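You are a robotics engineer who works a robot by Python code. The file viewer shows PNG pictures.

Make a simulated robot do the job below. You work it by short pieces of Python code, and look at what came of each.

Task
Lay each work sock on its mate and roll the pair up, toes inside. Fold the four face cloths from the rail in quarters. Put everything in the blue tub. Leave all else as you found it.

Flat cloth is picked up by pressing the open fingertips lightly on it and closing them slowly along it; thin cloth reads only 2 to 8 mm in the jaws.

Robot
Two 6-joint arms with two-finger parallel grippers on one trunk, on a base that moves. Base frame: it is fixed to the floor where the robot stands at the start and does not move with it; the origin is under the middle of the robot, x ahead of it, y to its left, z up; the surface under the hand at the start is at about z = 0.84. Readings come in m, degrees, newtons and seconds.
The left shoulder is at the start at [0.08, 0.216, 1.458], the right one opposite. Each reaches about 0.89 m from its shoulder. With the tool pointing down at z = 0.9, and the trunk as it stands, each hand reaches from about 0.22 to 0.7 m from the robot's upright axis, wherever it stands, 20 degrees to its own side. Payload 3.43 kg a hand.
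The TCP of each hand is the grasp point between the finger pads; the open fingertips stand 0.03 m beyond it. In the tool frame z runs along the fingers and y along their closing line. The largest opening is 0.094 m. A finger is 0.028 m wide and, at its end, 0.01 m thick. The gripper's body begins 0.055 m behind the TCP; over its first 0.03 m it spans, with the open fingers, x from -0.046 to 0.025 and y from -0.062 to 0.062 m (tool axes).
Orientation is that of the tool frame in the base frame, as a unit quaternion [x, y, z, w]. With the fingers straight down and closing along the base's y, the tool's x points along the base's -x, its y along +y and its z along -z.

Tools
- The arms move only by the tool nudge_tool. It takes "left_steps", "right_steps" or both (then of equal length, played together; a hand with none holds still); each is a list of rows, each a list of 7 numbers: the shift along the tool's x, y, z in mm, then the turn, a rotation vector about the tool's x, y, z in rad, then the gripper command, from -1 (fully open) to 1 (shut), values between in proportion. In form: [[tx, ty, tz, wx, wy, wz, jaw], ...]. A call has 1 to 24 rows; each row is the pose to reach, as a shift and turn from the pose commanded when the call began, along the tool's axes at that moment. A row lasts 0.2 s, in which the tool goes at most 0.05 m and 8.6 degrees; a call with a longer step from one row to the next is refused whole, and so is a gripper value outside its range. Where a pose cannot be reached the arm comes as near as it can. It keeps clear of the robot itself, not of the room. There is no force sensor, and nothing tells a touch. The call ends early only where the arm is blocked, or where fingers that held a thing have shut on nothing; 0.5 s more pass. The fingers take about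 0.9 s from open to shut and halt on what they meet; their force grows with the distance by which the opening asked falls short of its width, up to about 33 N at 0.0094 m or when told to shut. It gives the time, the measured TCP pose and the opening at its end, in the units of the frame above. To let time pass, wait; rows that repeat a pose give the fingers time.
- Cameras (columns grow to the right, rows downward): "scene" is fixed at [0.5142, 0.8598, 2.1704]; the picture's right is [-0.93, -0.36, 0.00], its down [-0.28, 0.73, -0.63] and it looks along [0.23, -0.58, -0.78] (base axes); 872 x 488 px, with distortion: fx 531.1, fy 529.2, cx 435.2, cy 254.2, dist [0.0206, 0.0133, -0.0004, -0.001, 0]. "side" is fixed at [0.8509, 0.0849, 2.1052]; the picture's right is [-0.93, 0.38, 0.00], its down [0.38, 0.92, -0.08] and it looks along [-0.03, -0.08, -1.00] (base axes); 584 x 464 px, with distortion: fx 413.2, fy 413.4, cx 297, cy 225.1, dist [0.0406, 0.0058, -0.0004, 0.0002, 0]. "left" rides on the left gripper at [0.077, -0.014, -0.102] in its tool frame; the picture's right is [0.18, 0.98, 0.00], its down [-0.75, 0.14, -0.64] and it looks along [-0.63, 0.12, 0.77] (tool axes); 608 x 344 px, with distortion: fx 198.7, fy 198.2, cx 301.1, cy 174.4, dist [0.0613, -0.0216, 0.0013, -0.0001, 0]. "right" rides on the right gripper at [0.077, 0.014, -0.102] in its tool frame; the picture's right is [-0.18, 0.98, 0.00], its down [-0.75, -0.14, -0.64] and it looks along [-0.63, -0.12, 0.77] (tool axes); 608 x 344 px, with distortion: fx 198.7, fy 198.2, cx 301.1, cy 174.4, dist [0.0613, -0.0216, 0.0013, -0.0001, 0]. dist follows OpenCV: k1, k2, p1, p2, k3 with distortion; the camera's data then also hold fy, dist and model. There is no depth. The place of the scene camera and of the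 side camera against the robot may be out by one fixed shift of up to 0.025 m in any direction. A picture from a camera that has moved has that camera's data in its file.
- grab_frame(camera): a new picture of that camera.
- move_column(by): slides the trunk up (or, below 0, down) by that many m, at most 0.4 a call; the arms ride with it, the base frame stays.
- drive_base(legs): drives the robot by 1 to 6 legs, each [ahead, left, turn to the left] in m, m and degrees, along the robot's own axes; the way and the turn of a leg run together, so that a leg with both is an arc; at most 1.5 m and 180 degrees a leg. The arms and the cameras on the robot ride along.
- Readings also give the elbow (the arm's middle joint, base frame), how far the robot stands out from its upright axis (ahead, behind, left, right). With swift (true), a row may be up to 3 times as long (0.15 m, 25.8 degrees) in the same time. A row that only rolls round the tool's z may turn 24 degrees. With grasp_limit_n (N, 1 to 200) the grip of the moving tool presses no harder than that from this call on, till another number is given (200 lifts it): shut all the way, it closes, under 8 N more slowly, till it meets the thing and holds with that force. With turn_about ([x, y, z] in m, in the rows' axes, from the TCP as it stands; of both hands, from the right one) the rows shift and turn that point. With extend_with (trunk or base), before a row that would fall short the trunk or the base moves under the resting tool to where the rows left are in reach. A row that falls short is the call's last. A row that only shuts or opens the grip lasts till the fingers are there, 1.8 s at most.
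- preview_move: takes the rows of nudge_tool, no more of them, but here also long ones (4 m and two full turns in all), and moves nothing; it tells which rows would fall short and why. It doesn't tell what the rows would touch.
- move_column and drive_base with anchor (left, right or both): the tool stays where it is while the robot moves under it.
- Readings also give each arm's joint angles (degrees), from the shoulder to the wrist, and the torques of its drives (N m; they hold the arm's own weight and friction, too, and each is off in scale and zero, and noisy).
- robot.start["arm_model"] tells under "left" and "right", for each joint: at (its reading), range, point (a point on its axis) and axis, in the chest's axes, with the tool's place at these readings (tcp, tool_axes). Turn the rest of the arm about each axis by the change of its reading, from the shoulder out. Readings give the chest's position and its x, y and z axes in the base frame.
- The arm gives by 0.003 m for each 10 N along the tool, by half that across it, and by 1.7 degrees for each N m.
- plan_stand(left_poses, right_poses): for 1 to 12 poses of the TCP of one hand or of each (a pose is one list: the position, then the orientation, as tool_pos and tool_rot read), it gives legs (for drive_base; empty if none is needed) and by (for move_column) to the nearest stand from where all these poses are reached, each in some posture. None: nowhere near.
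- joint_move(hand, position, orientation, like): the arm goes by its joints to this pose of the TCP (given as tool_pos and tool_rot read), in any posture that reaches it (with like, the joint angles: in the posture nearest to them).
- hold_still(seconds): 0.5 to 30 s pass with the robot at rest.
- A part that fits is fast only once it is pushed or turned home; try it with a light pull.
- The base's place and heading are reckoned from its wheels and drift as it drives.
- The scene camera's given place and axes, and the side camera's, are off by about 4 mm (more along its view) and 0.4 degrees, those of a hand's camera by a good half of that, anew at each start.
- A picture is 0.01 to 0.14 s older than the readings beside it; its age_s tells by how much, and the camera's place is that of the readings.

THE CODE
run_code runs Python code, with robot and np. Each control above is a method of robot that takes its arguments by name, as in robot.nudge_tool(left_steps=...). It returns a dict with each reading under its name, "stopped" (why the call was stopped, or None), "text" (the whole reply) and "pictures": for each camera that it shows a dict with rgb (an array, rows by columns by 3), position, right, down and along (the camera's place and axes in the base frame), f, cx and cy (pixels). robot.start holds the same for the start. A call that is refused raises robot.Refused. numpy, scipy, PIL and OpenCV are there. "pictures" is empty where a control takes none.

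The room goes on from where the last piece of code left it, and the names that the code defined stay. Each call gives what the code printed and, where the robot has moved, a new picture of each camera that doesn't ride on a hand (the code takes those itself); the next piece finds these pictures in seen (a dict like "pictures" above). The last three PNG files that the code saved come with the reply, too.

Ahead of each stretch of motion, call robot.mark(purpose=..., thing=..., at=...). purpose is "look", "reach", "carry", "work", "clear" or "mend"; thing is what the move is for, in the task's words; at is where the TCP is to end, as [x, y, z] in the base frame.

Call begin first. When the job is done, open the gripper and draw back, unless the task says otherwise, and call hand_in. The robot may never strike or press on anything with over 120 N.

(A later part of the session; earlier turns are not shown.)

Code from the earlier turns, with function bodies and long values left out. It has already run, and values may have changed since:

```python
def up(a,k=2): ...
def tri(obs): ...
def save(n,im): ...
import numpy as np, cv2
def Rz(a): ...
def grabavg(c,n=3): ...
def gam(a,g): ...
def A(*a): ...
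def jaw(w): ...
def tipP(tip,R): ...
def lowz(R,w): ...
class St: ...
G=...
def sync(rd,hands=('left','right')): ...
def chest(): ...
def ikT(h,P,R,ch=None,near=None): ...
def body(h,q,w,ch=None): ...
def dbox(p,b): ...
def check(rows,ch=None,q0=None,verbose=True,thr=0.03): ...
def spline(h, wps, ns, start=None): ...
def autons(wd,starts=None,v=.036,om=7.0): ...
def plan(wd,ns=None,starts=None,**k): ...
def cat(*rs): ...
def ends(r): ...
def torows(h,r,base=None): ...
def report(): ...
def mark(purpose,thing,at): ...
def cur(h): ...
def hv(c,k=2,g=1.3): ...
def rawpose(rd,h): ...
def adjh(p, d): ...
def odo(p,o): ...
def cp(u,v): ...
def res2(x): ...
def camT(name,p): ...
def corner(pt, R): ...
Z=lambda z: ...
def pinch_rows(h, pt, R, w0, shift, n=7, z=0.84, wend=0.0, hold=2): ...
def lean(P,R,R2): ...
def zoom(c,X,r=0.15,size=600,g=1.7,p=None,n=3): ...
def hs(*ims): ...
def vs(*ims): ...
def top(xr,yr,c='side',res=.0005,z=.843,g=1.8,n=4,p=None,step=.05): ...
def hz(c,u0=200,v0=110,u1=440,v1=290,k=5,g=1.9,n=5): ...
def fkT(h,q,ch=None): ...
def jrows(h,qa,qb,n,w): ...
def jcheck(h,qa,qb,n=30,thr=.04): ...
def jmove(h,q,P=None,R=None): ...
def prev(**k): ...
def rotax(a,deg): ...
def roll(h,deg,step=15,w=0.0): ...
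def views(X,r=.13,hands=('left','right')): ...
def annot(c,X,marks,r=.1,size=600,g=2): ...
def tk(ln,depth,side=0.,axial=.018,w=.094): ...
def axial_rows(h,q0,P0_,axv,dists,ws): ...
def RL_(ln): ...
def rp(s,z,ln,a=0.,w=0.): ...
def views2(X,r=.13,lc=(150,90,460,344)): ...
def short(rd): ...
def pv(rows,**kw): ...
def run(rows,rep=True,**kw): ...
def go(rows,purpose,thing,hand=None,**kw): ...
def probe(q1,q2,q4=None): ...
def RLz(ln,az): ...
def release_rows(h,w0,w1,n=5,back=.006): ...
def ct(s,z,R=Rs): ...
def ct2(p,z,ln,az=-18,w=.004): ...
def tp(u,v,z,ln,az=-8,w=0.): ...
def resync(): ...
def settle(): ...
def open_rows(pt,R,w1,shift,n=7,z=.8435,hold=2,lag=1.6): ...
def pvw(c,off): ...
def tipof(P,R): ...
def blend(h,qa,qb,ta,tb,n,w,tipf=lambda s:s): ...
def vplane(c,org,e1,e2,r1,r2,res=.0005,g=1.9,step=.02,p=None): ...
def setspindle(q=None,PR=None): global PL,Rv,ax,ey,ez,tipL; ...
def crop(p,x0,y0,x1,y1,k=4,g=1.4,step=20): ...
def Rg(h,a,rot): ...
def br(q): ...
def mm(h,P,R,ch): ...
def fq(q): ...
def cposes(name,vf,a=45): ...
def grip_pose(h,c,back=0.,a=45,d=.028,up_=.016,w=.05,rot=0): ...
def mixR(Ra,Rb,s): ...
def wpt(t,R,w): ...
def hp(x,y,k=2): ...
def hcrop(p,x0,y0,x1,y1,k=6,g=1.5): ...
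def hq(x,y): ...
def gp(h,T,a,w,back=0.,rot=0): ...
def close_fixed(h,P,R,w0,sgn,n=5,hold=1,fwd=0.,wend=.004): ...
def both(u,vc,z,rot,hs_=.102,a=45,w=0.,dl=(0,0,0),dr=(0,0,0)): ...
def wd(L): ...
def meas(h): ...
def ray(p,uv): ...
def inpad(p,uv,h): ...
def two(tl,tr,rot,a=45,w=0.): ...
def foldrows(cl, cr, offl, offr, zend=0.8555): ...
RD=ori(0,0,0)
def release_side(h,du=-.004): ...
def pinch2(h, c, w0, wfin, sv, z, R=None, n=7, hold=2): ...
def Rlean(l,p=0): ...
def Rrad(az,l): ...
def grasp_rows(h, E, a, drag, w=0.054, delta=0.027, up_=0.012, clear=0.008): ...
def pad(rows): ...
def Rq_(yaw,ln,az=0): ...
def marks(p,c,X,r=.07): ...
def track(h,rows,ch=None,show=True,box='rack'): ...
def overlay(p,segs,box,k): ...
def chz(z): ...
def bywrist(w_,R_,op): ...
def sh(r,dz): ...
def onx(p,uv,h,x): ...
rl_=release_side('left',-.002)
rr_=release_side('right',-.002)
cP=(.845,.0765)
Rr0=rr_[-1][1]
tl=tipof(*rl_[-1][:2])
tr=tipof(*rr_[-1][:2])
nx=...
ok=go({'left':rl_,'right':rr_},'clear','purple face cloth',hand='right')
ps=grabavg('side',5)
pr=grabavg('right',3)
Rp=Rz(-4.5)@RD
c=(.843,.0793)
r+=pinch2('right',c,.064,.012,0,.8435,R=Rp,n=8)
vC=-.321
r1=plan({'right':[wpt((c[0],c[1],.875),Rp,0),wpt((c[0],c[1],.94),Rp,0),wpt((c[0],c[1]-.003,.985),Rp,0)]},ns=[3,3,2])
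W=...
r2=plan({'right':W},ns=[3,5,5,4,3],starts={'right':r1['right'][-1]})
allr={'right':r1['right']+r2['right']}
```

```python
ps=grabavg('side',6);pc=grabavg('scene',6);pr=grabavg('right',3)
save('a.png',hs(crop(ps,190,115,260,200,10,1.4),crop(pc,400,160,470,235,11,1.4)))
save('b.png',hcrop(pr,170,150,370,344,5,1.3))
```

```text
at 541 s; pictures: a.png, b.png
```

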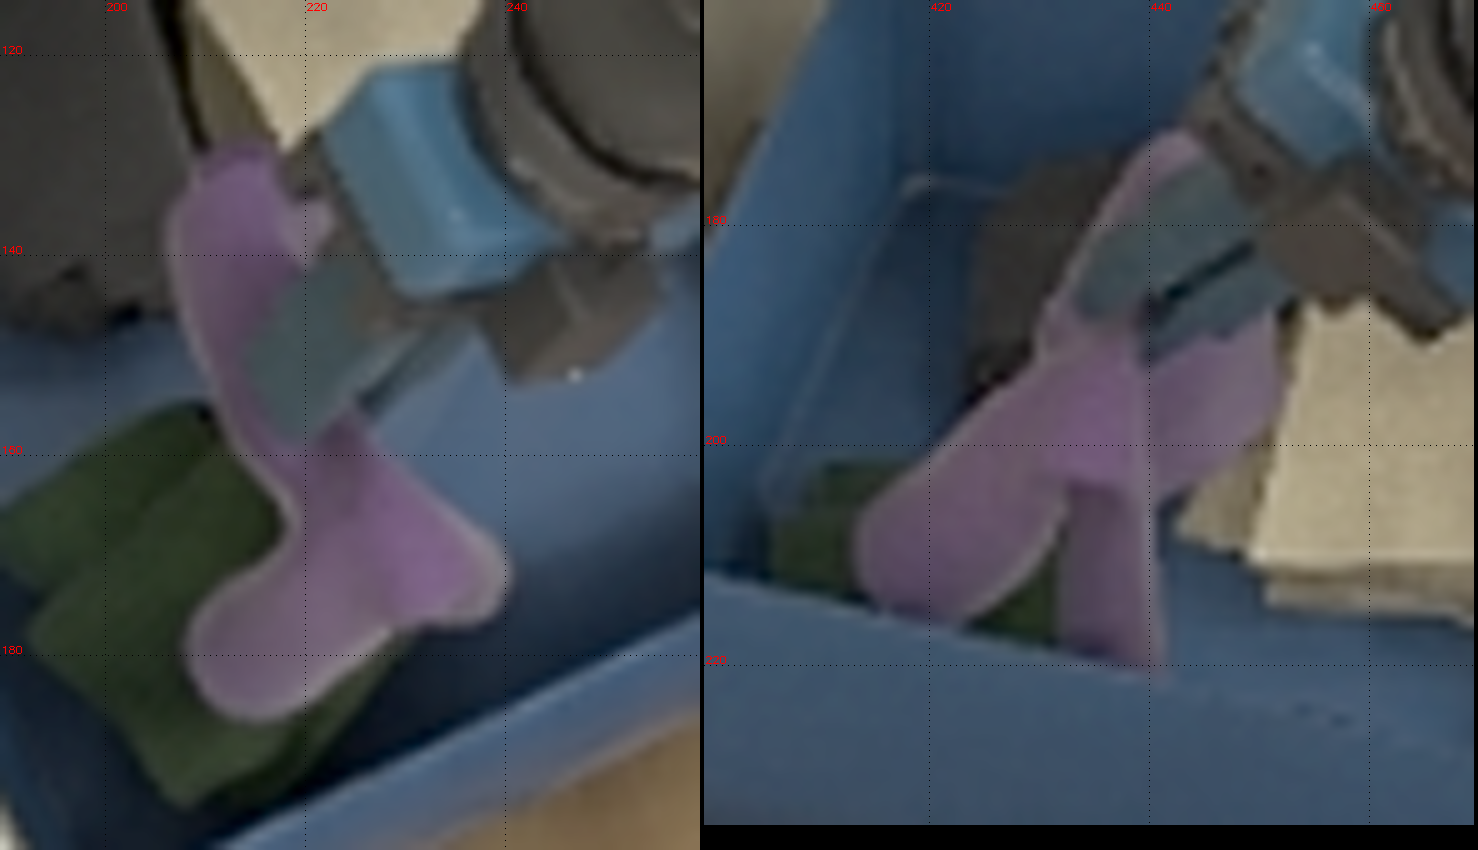

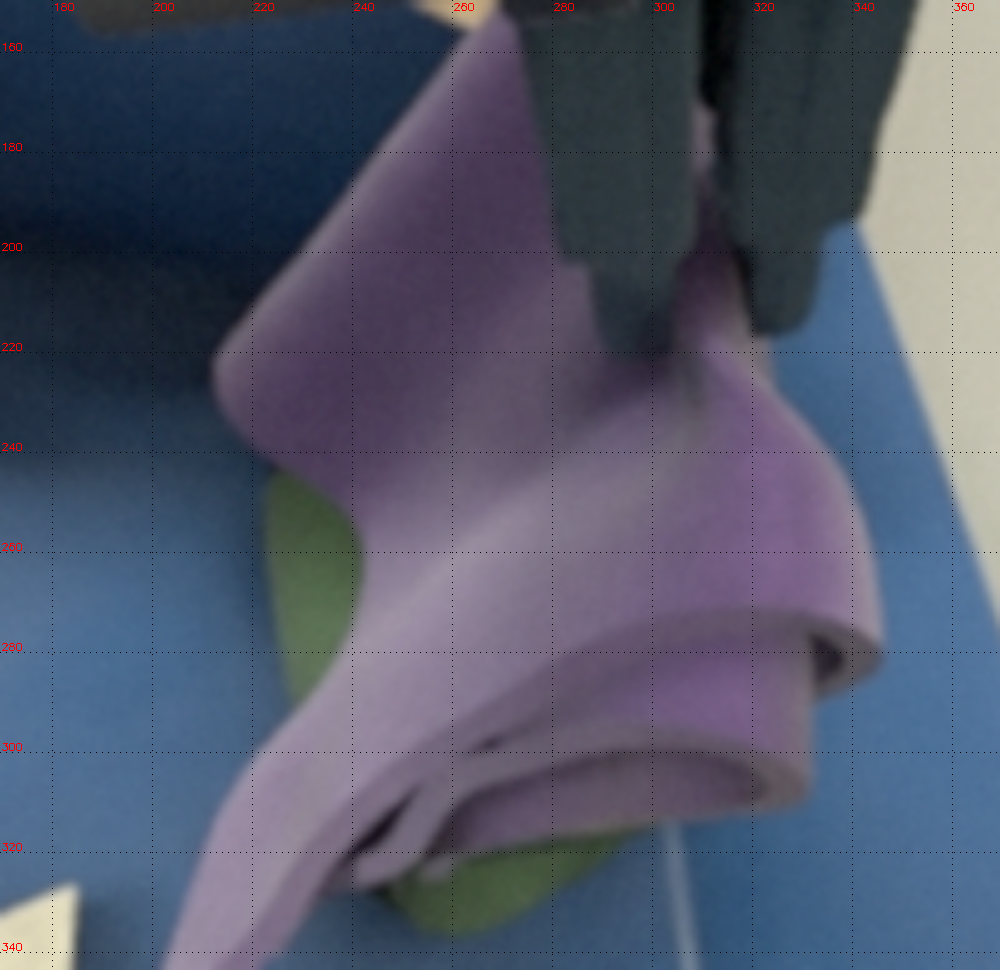

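```python
print('far half, fold side',tri([(ps,(213,182)),(pc,(417,211))]))
print('near half, fold side',tri([(pc,(440,223)),(pr,hq(213,225))]))
print('top corner, fold side',tri([(ps,(237,172)),(pc,(437,199))]))
print('open side near layer',tri([(pc,(451,195)),(pr,hq(205,343))]),tri([(ps,(222,136)),(pc,(451,190))]))
print('open side loop',tri([(ps,(210,131)),(pr,hq(345,282))]))
print('inner corners',tri([(pc,(443,202)),(pr,hq(250,324))]))
```

```text
far half, fold side (array([ 0.9771, -0.2871,  0.9236]), [0.0007, 0.0007])
near half, fold side (array([ 0.8975, -0.2854,  0.8929]), [0.0017, 0.0017])
top corner, fold side (array([ 0.9   , -0.2545,  1.0323]), [0.0003, 0.0003])
open side near layer (array([ 0.8897, -0.3842,  0.9269]), [0.002, 0.002]) (array([ 0.8944, -0.3887,  0.9453]), [0.0012, 0.0012])
open side loop (array([ 0.9137, -0.3803,  1.0313]), [0.0037, 0.0037])
inner corners (array([ 0.9223, -0.374 ,  0.9051]), [0.0093, 0.0093])
at 541 s; pictures: none, as the robot has not moved
```

```python
vC=-.317
W=[wpt((.94,vC,.98),Rq_(90,45),0),wpt((.93,vC,.953),Rq_(90,46),0),wpt((.893,vC,.942),Rq_(90,46),0),wpt((.855,vC,.924),Rq_(90,44),0)]
r=plan({'right':W},ns=[2,2,3,3])
go(r,'carry','purple face cloth')
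views2(A(.89,vC,.88),.15)
save('b.png',hcrop(grabavg('right',3),170,150,420,344,4,1.3))
```

```text
rows 10 | close: []
  right min margin 37 at row 9 [12.0, -11.0, 0.0, 110.0, 10.0, -57.0, -105.0] end [12.0, -11.0, 0.0, 110.0, 10.0, -57.0, -105.0] max dq 5
left tip [0.8503 0.2878 0.9989] err mm [ 0.4  2.7 -1. ] deg 0.2 open 0.0598 q [41.2, 10.8, 0.0, 90.5, 61.0, -100.4, -47.7] tq [1.06, 12.37, 0.61, 6.35, 0.96, -0.04, 0.21]
right tip [ 0.8551 -0.3154  0.9242] err mm [0.  1.6 0.1] deg 0.2 open 0.0092 q [11.9, -10.8, 0.0, 110.3, 10.3, -56.4, -104.7] tq [-0.31, 8.7, 0.62, 8.97, 0.14, 0.87, 0.12]
t 543.6 chest [ 0.332 -0.038  1.44 ] stopped None
at 544 s; pictures: scene, side, z.png, b.png
```

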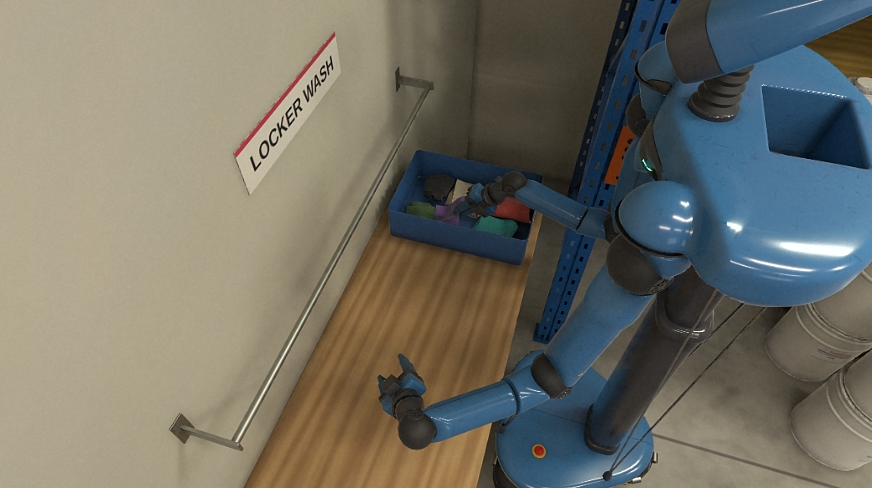

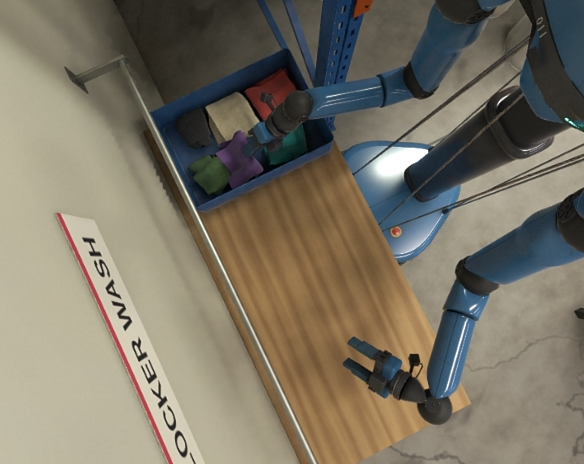

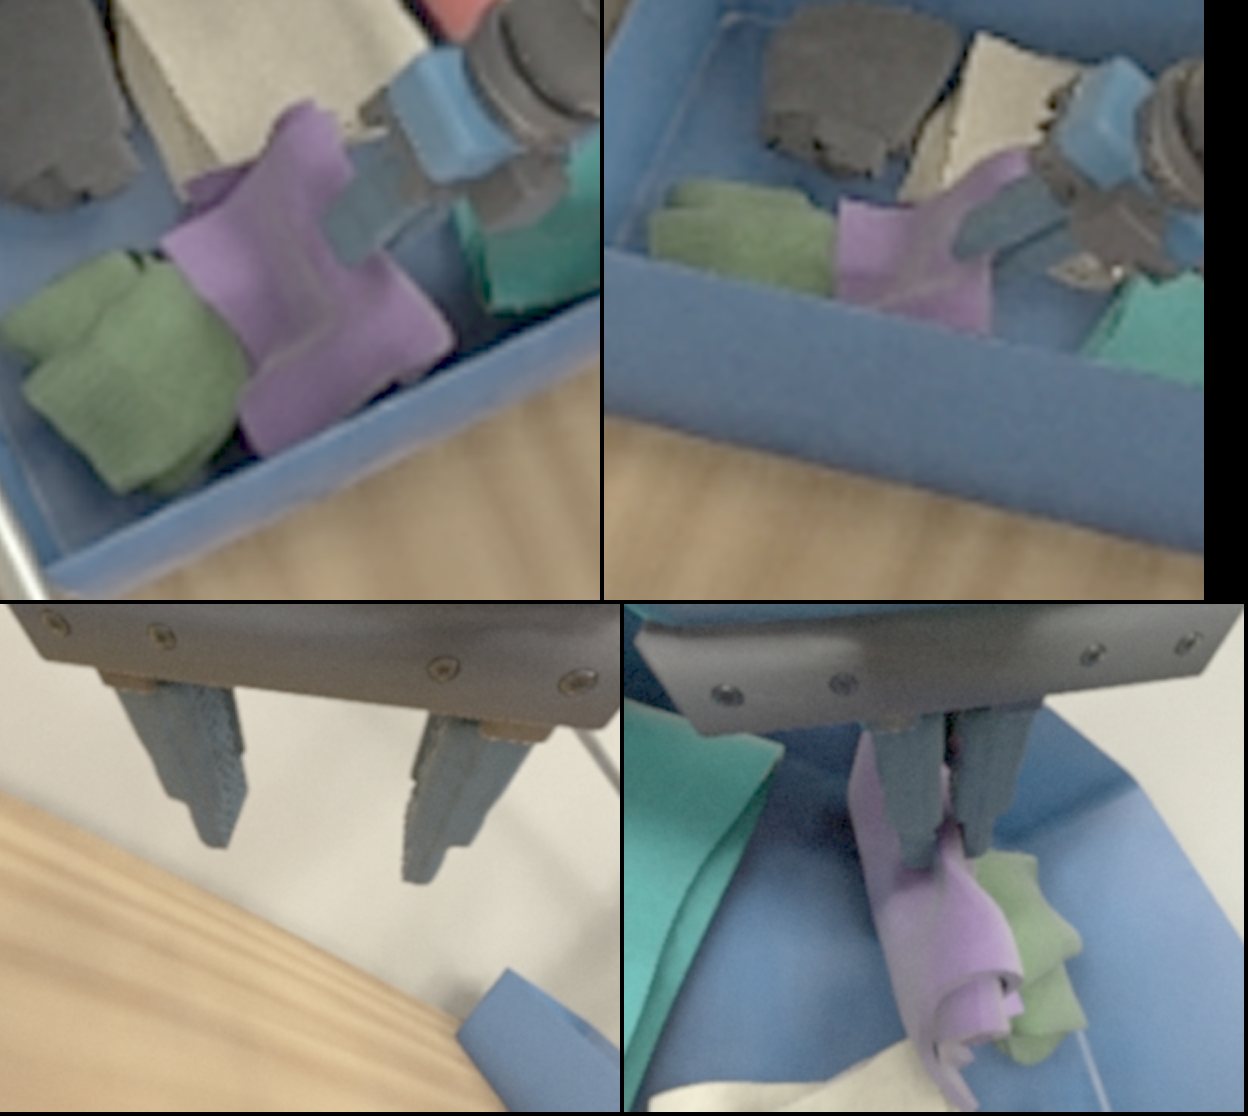

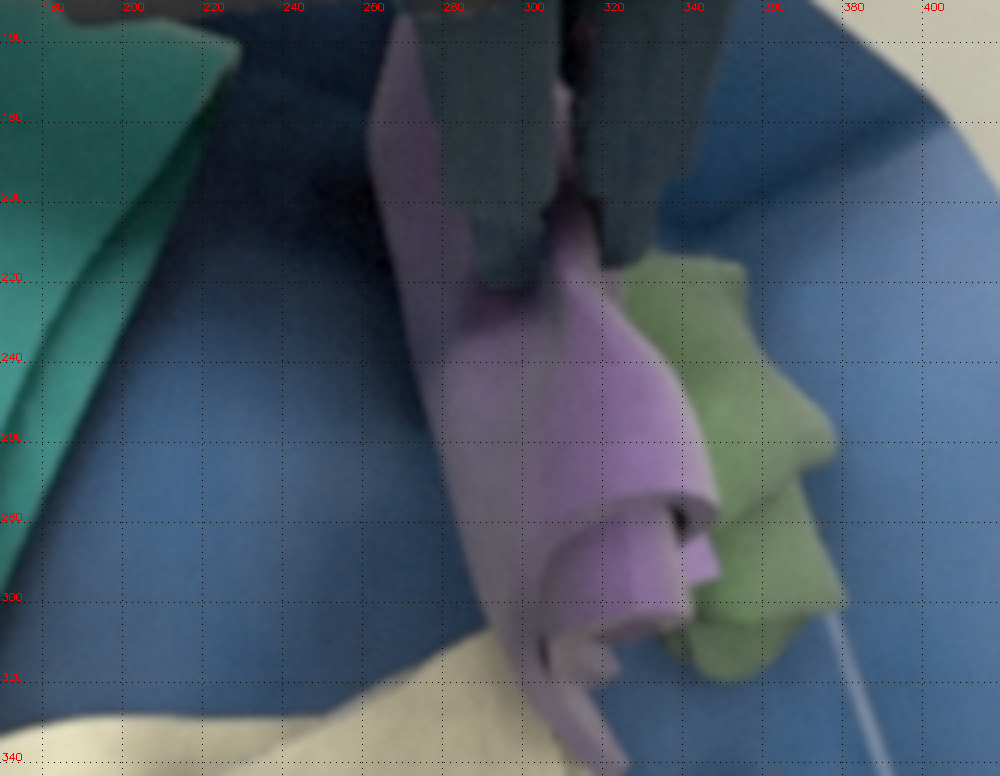

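```python
Re=Rq_(90,42)
W=[wpt((.828,vC,.899),Rq_(90,43),0),wpt((.812,vC,.879),Re,0),wpt((.808,vC,.873),Re,0)]
r=plan({'right':W},ns=[2,2,1])
go(r,'carry','purple face cloth')
views2(A(.86,vC,.86),.15)
save('b.png',hcrop(grabavg('right',3),200,150,450,344,4,1.3))
save('c.png',top((.74,.98),(-.46,-.22),'side',res=.0003,z=.858,g=1.5,step=.02))
```

```text
rows 5 | close: []
  right min margin 37 at row 0 [13.0, -13.0, 0.0, 110.0, 11.0, -55.0, -106.0] end [14.0, -17.0, 0.0, 107.0, 13.0, -50.0, -109.0] max dq 2
left tip [0.8505 0.2879 0.9987] err mm [ 0.6  2.8 -1.2] deg 0.2 open 0.0598 q [41.2, 10.8, 0.0, 90.5, 61.0, -100.4, -47.7] tq [0.45, 12.38, 0.68, 6.38, 0.88, -0.06, 0.14]
right tip [ 0.8079 -0.3153  0.8731] err mm [-0.   1.7  0.1] deg 0.2 open 0.0092 q [13.8, -16.9, 0.0, 107.3, 12.2, -50.1, -108.6] tq [0.38, 4.7, 0.65, 8.64, 0.39, 0.88, 0.06]
t 545.2 chest [ 0.332 -0.038  1.44 ] stopped None
at 545 s; pictures: scene, side, z.png, b.png, c.png
```

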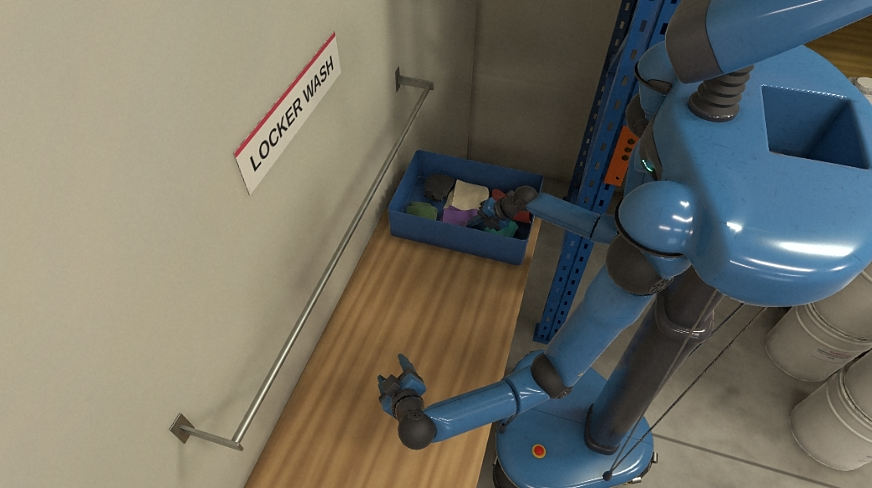

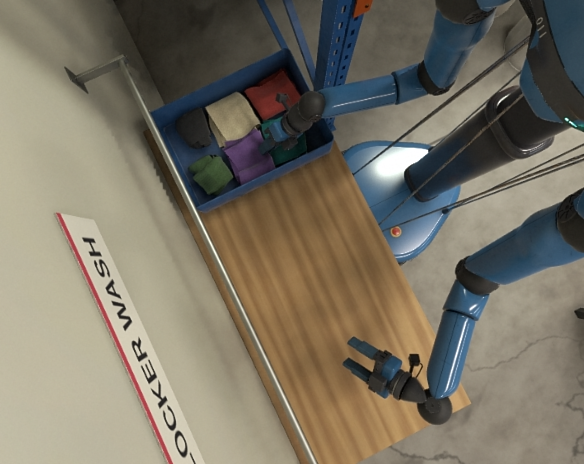

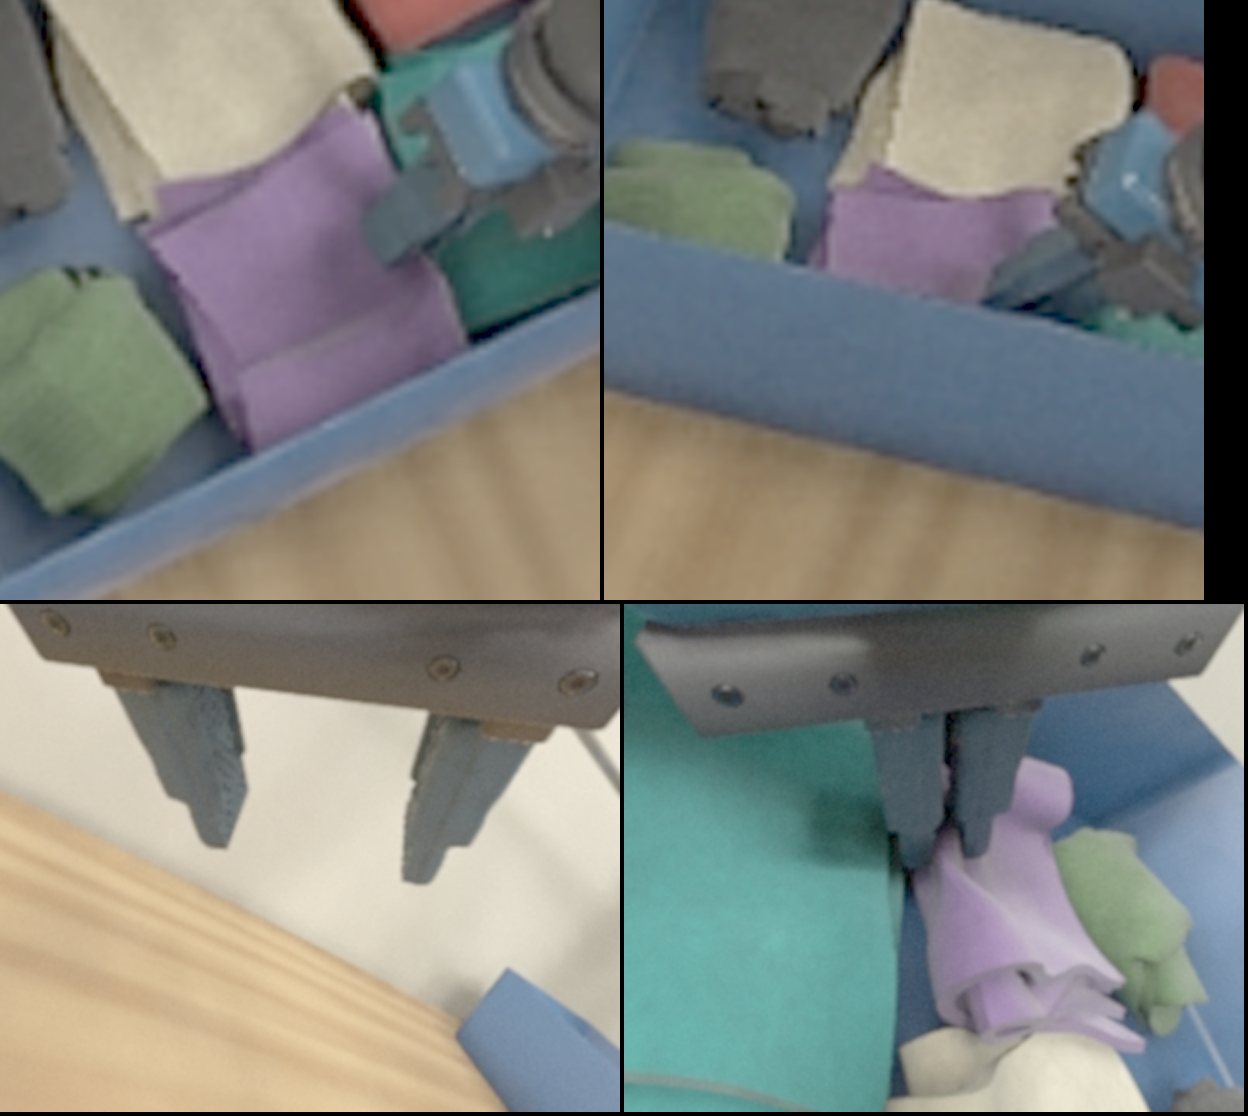

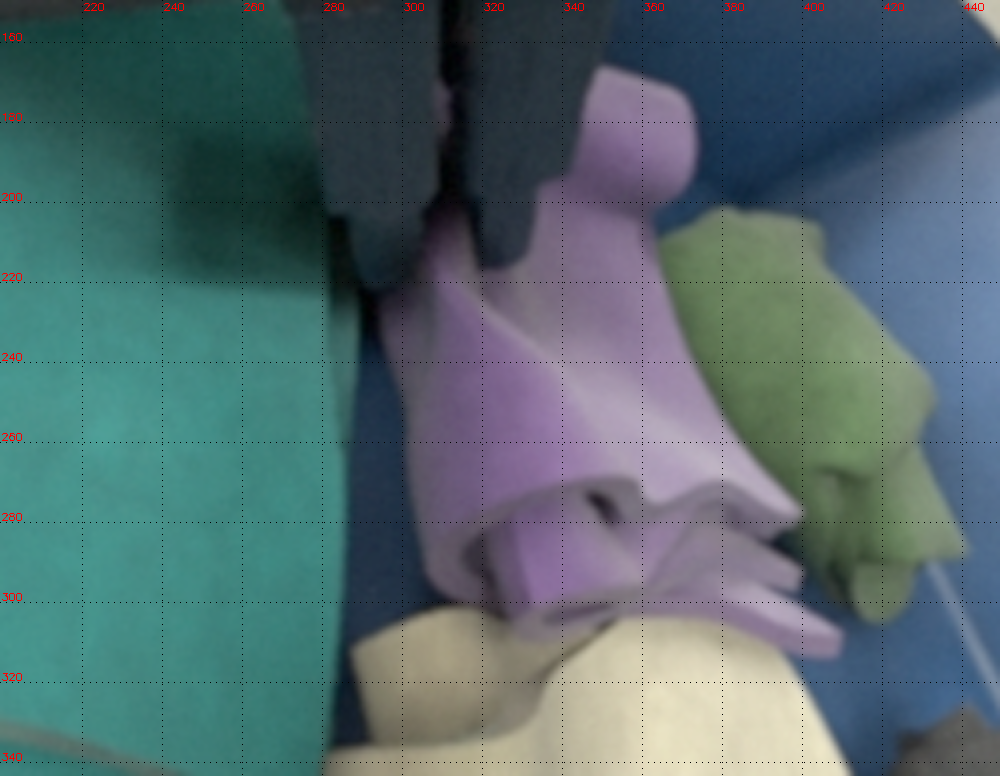

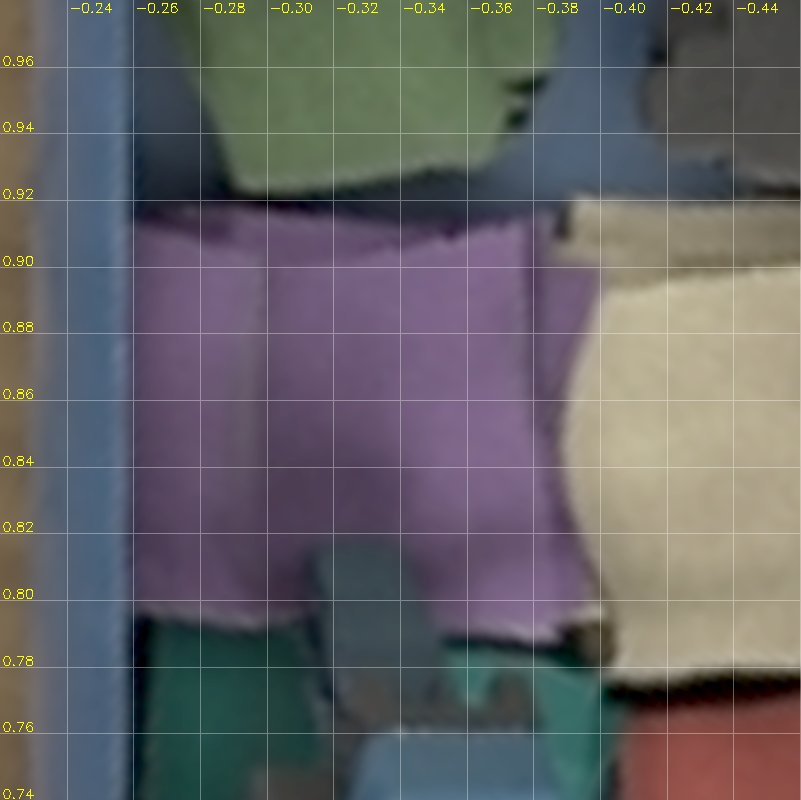

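```python
P,R,_=cur('right');yu=R[:,1]*np.sign(R[2,1])
rel=[(P,R,.012),(P+yu*.003,R,.024),(P+yu*.008-R[:,2]*.003,R,.028),(P+yu*.010-R[:,2]*.016,R,.028),(P+yu*.012-R[:,2]*.034,R,.03),(P+yu*.018-R[:,2]*.055,R,.034)]
up_=plan({'right':[wpt((.79,vC-.005,.99),Rq_(90,36),.05)]},ns=[3],starts={'right':rel[-1]})['right']
go({'right':rel+up_},'clear','purple face cloth')
pr=grabavg('right',4)
save('a.png',up(gam(pr['rgb'][::-1,::-1].copy(),1.4),2))
save('c.png',top((.6,1.06),(-.56,-.2),'side',res=.0005,z=.858,g=1.5))
save('b.png',zoom('scene',A(.84,-.38,.87),.25,1000,1.4,n=5))
```

```text
rows 9 | close: []
  right min margin 18 at row 8 [15.0, -14.0, 0.0, 129.0, 9.0, -80.0, -104.0] end [15.0, -14.0, 0.0, 129.0, 9.0, -80.0, -104.0] max dq 7
left tip [0.8506 0.2878 0.9987] err mm [ 0.7  2.7 -1.2] deg 0.2 open 0.0598 q [41.2, 10.8, 0.0, 90.5, 61.0, -100.4, -47.7] tq [0.68, 11.82, 0.5, 6.38, 0.99, -0.08, 0.13]
right tip [ 0.7904 -0.3205  0.9901] err mm [0.4 1.6 0.1] deg 0.2 open 0.0501 q [14.8, -14.3, 0.0, 129.2, 8.8, -79.9, -103.8] tq [-0.35, 5.94, 0.48, 7.68, 0.08, 0.64, 0.07]
t 547.5 chest [ 0.332 -0.038  1.44 ] stopped None
at 547 s; pictures: scene, side, a.png, c.png, b.png
```

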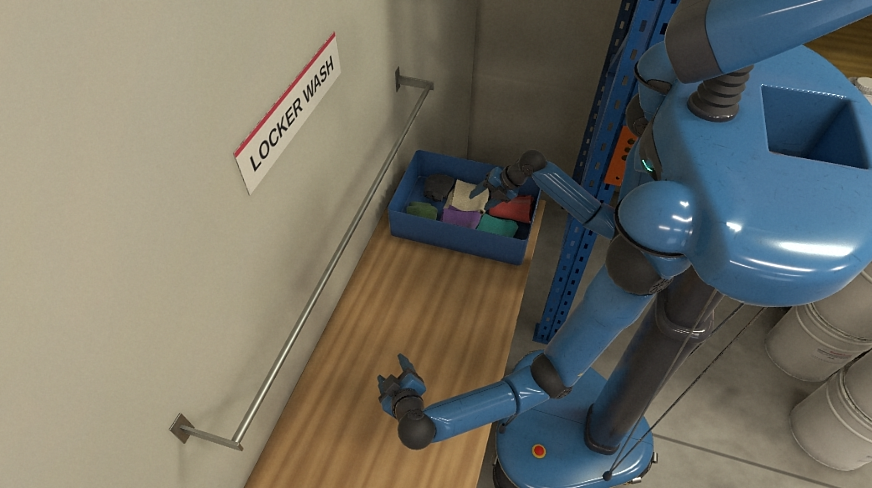

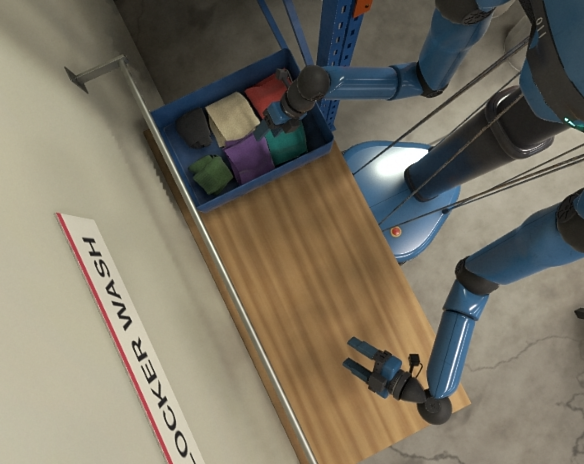

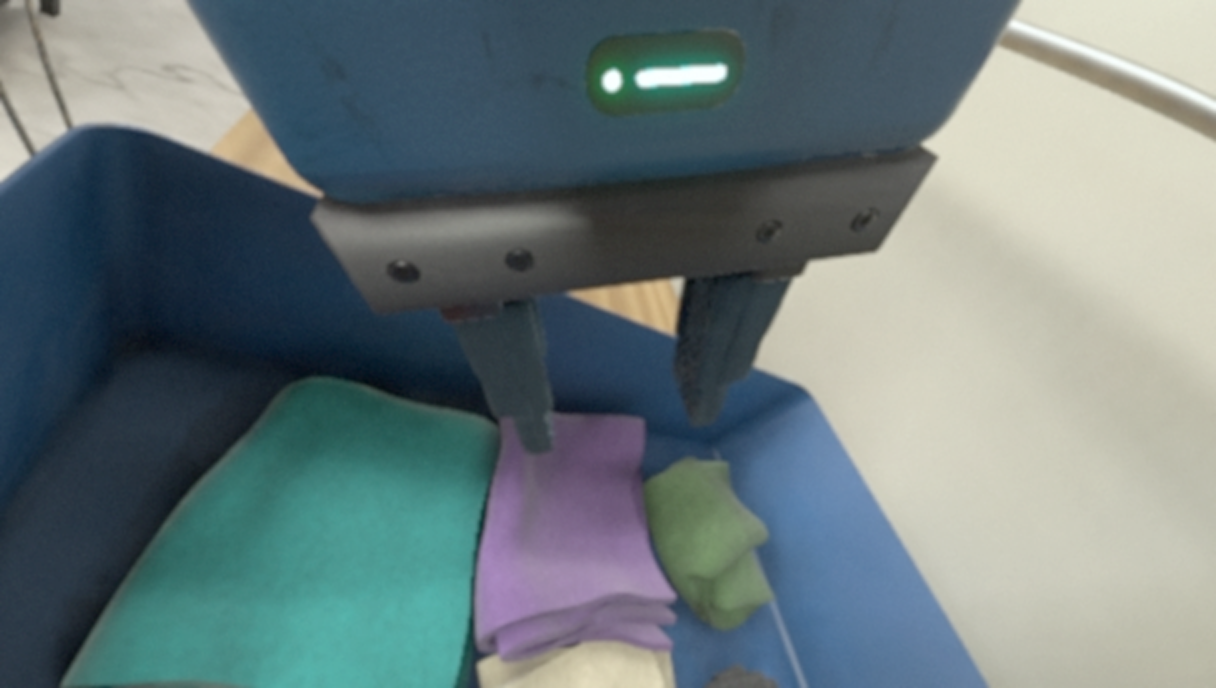

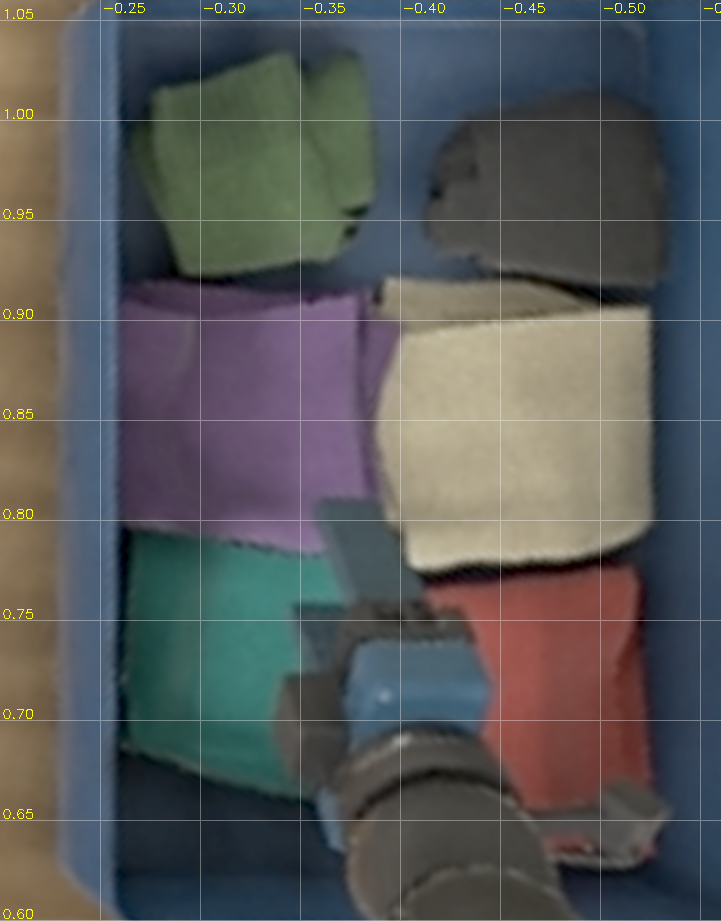

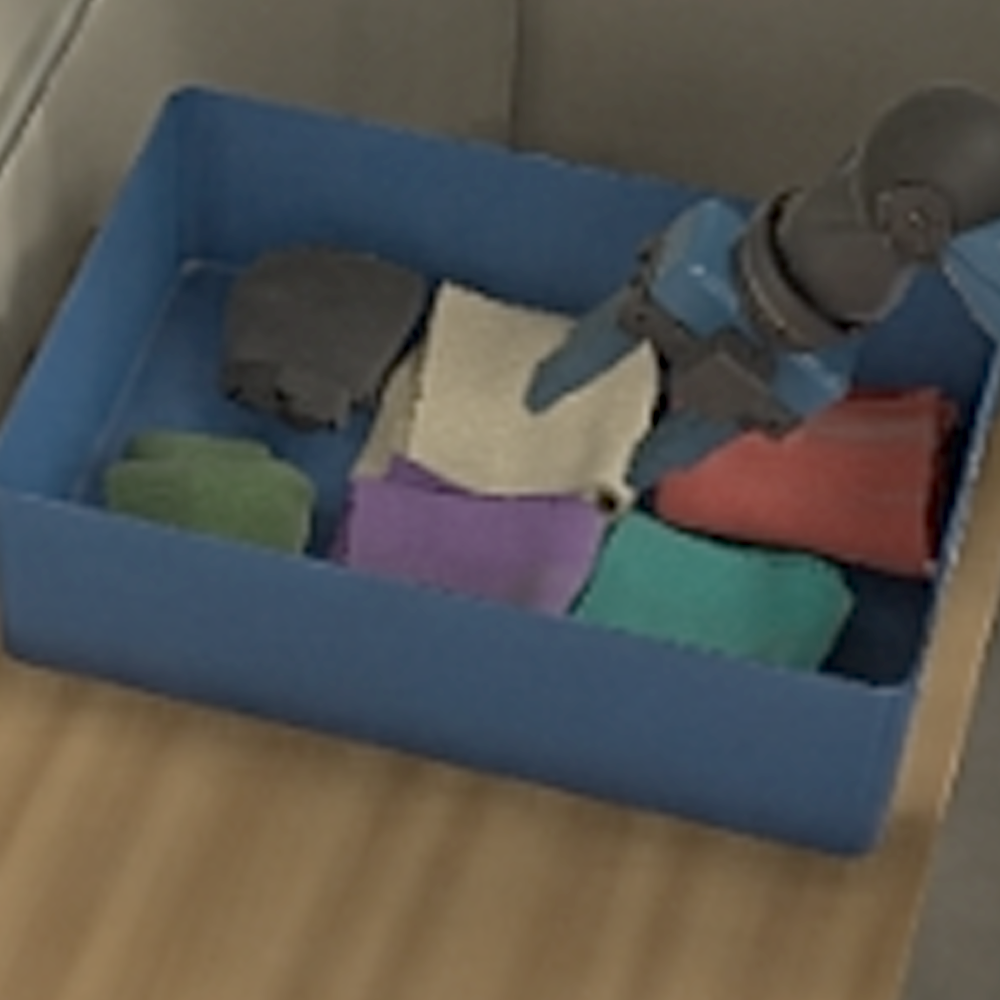

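```python
r=plan({'right':[wpt((.80,-.29,1.045),Rq_(80,40),.07),wpt((.81,-.10,1.07),Rq_(55,42),.092)]},ns=[3,6])
go(r,'clear','purple face cloth')
ps=grabavg('side',8);pc=grabavg('scene',8)
s0=robot.start['pictures']
save('a.png',vs(hs(s0['scene']['rgb'],s0['side']['rgb']),hs(pc['rgb'].astype(np.uint8),ps['rgb'].astype(np.uint8))))
save('c.png',top((.58,1.09),(-.58,-.2),'side',res=.0005,z=.862,g=1.5,p=ps))
save('b.png',zoom('scene',A(.84,-.38,.87),.25,1000,1.4,n=6))
```

```text
rows 9 | close: []
  right min margin 9 at row 4 [-2.0, -12.0, 0.0, 138.0, -1.0, -86.0, -70.0] end [-33.0, -3.0, 0.0, 132.0, -21.0, -91.0, -30.0] max dq 10
left tip [0.8504 0.2879 0.9987] err mm [ 0.5  2.8 -1.2] deg 0.2 open 0.0598 q [41.2, 10.8, 0.0, 90.5, 61.0, -100.4, -47.7] tq [0.51, 12.79, 0.82, 6.09, 0.98, -0.09, 0.14]
right tip [ 0.8099 -0.0981  1.0703] err mm [-0.2  2.   0.3] deg 0.3 open 0.0922 q [-33.2, -3.3, 0.0, 131.7, -21.4, -91.2, -29.6] tq [0.08, 8.99, 0.84, 7.88, -0.32, 0.98, 0.07]
t 549.8 chest [ 0.332 -0.038  1.44 ] stopped None
at 550 s; pictures: scene, side, a.png, c.png, b.png
```

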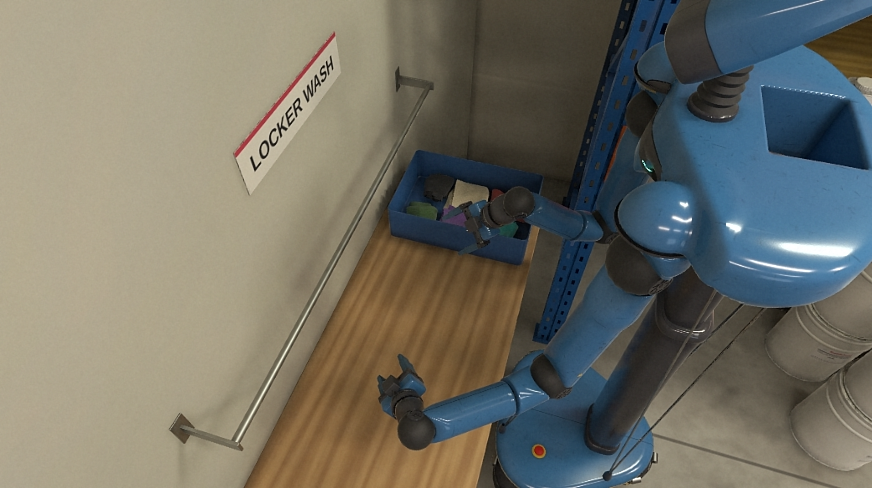

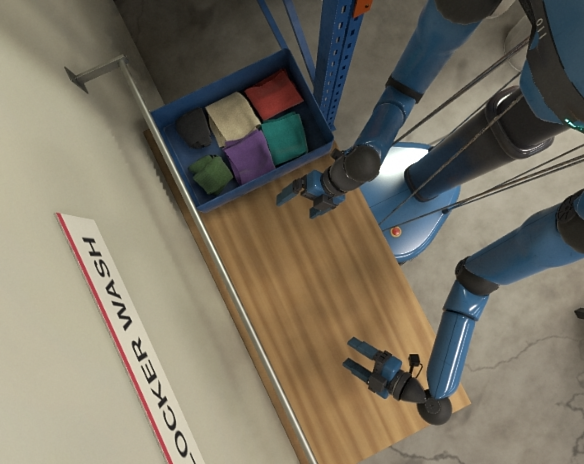

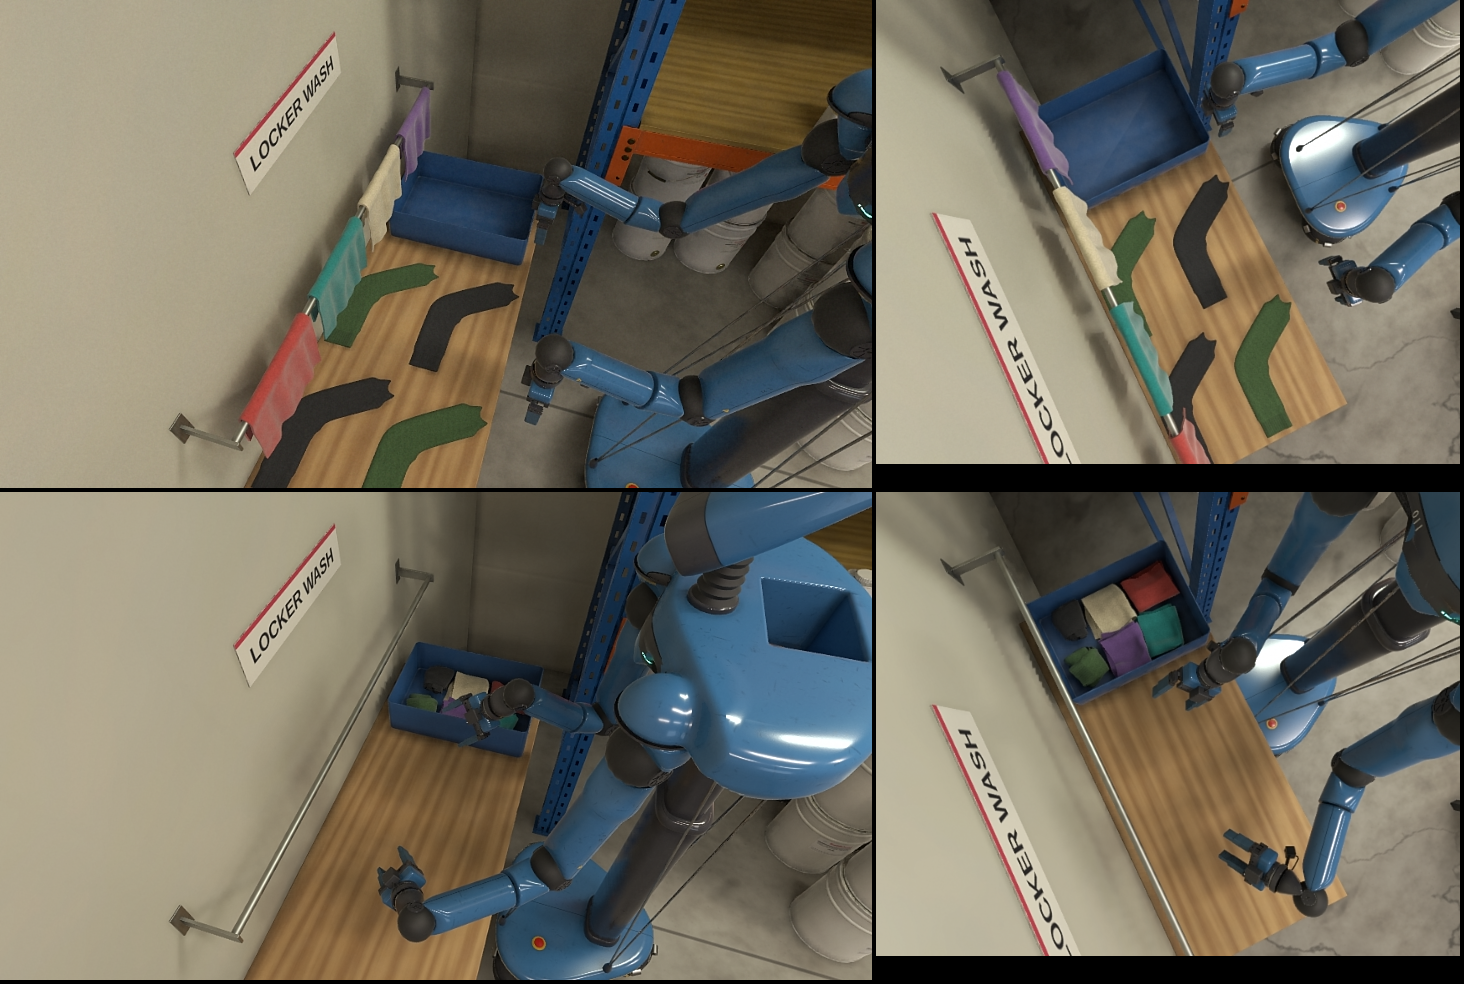

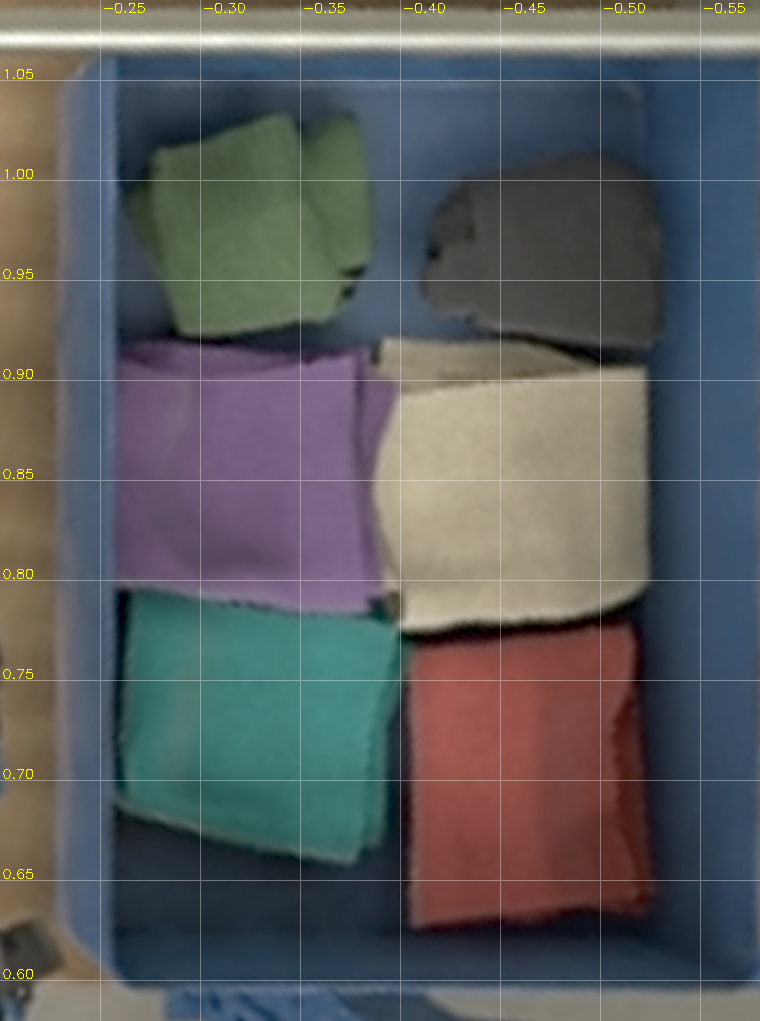

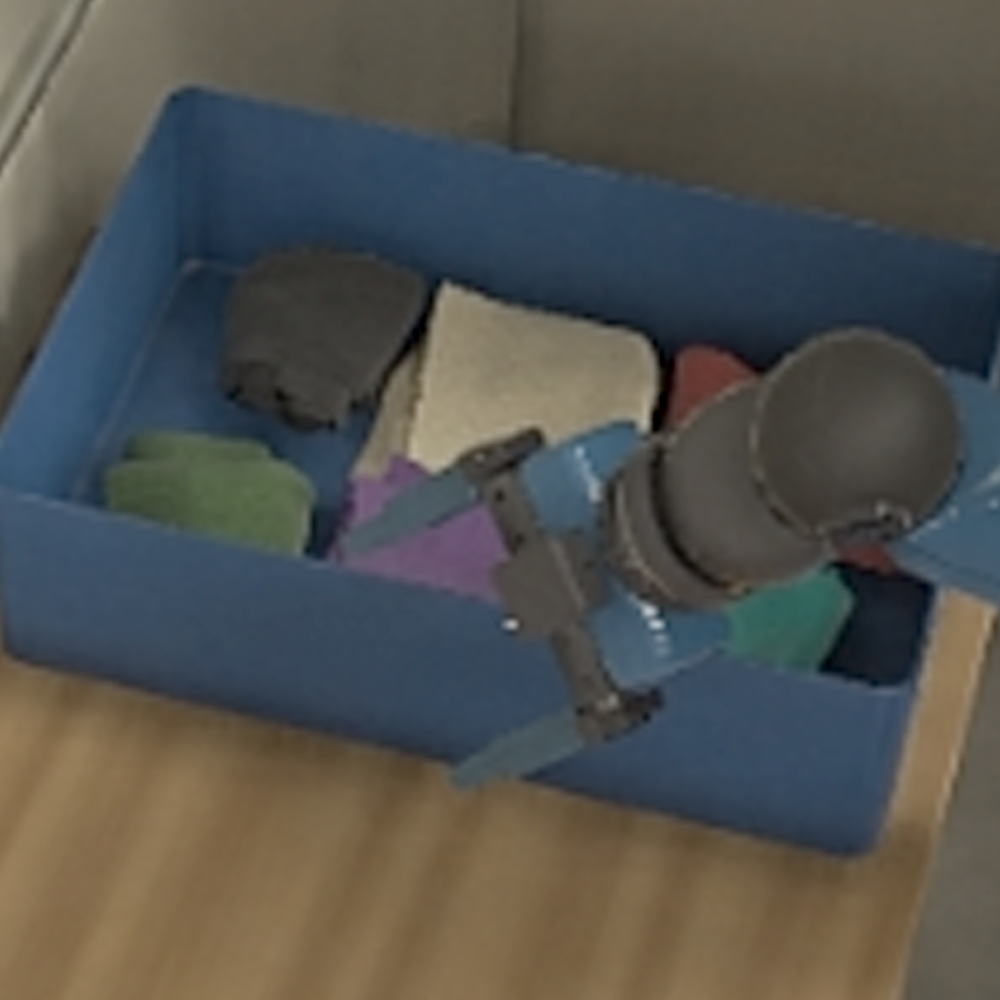

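```python
a0=top((.58,1.09),(-.58,-.2),'side',res=.0007,z=.862,g=1.5,p=ps)
rd=robot.hold_still(seconds=5)
ps2=grabavg('side',8)
a1=top((.58,1.09),(-.58,-.2),'side',res=.0007,z=.862,g=1.5,p=ps2)
save('a.png',hs(a0,a1))
d=np.abs(ps2['rgb'].astype(float)-ps['rgb'].astype(float))[50:210,150:335].mean(2);print(d.mean(),d.max(),rd['left_opening'],rd['right_opening'])
```

```text
0.7411599099099098 89.66666666666667 0.0598 0.0922
at 555 s; pictures: scene, side, a.png
```

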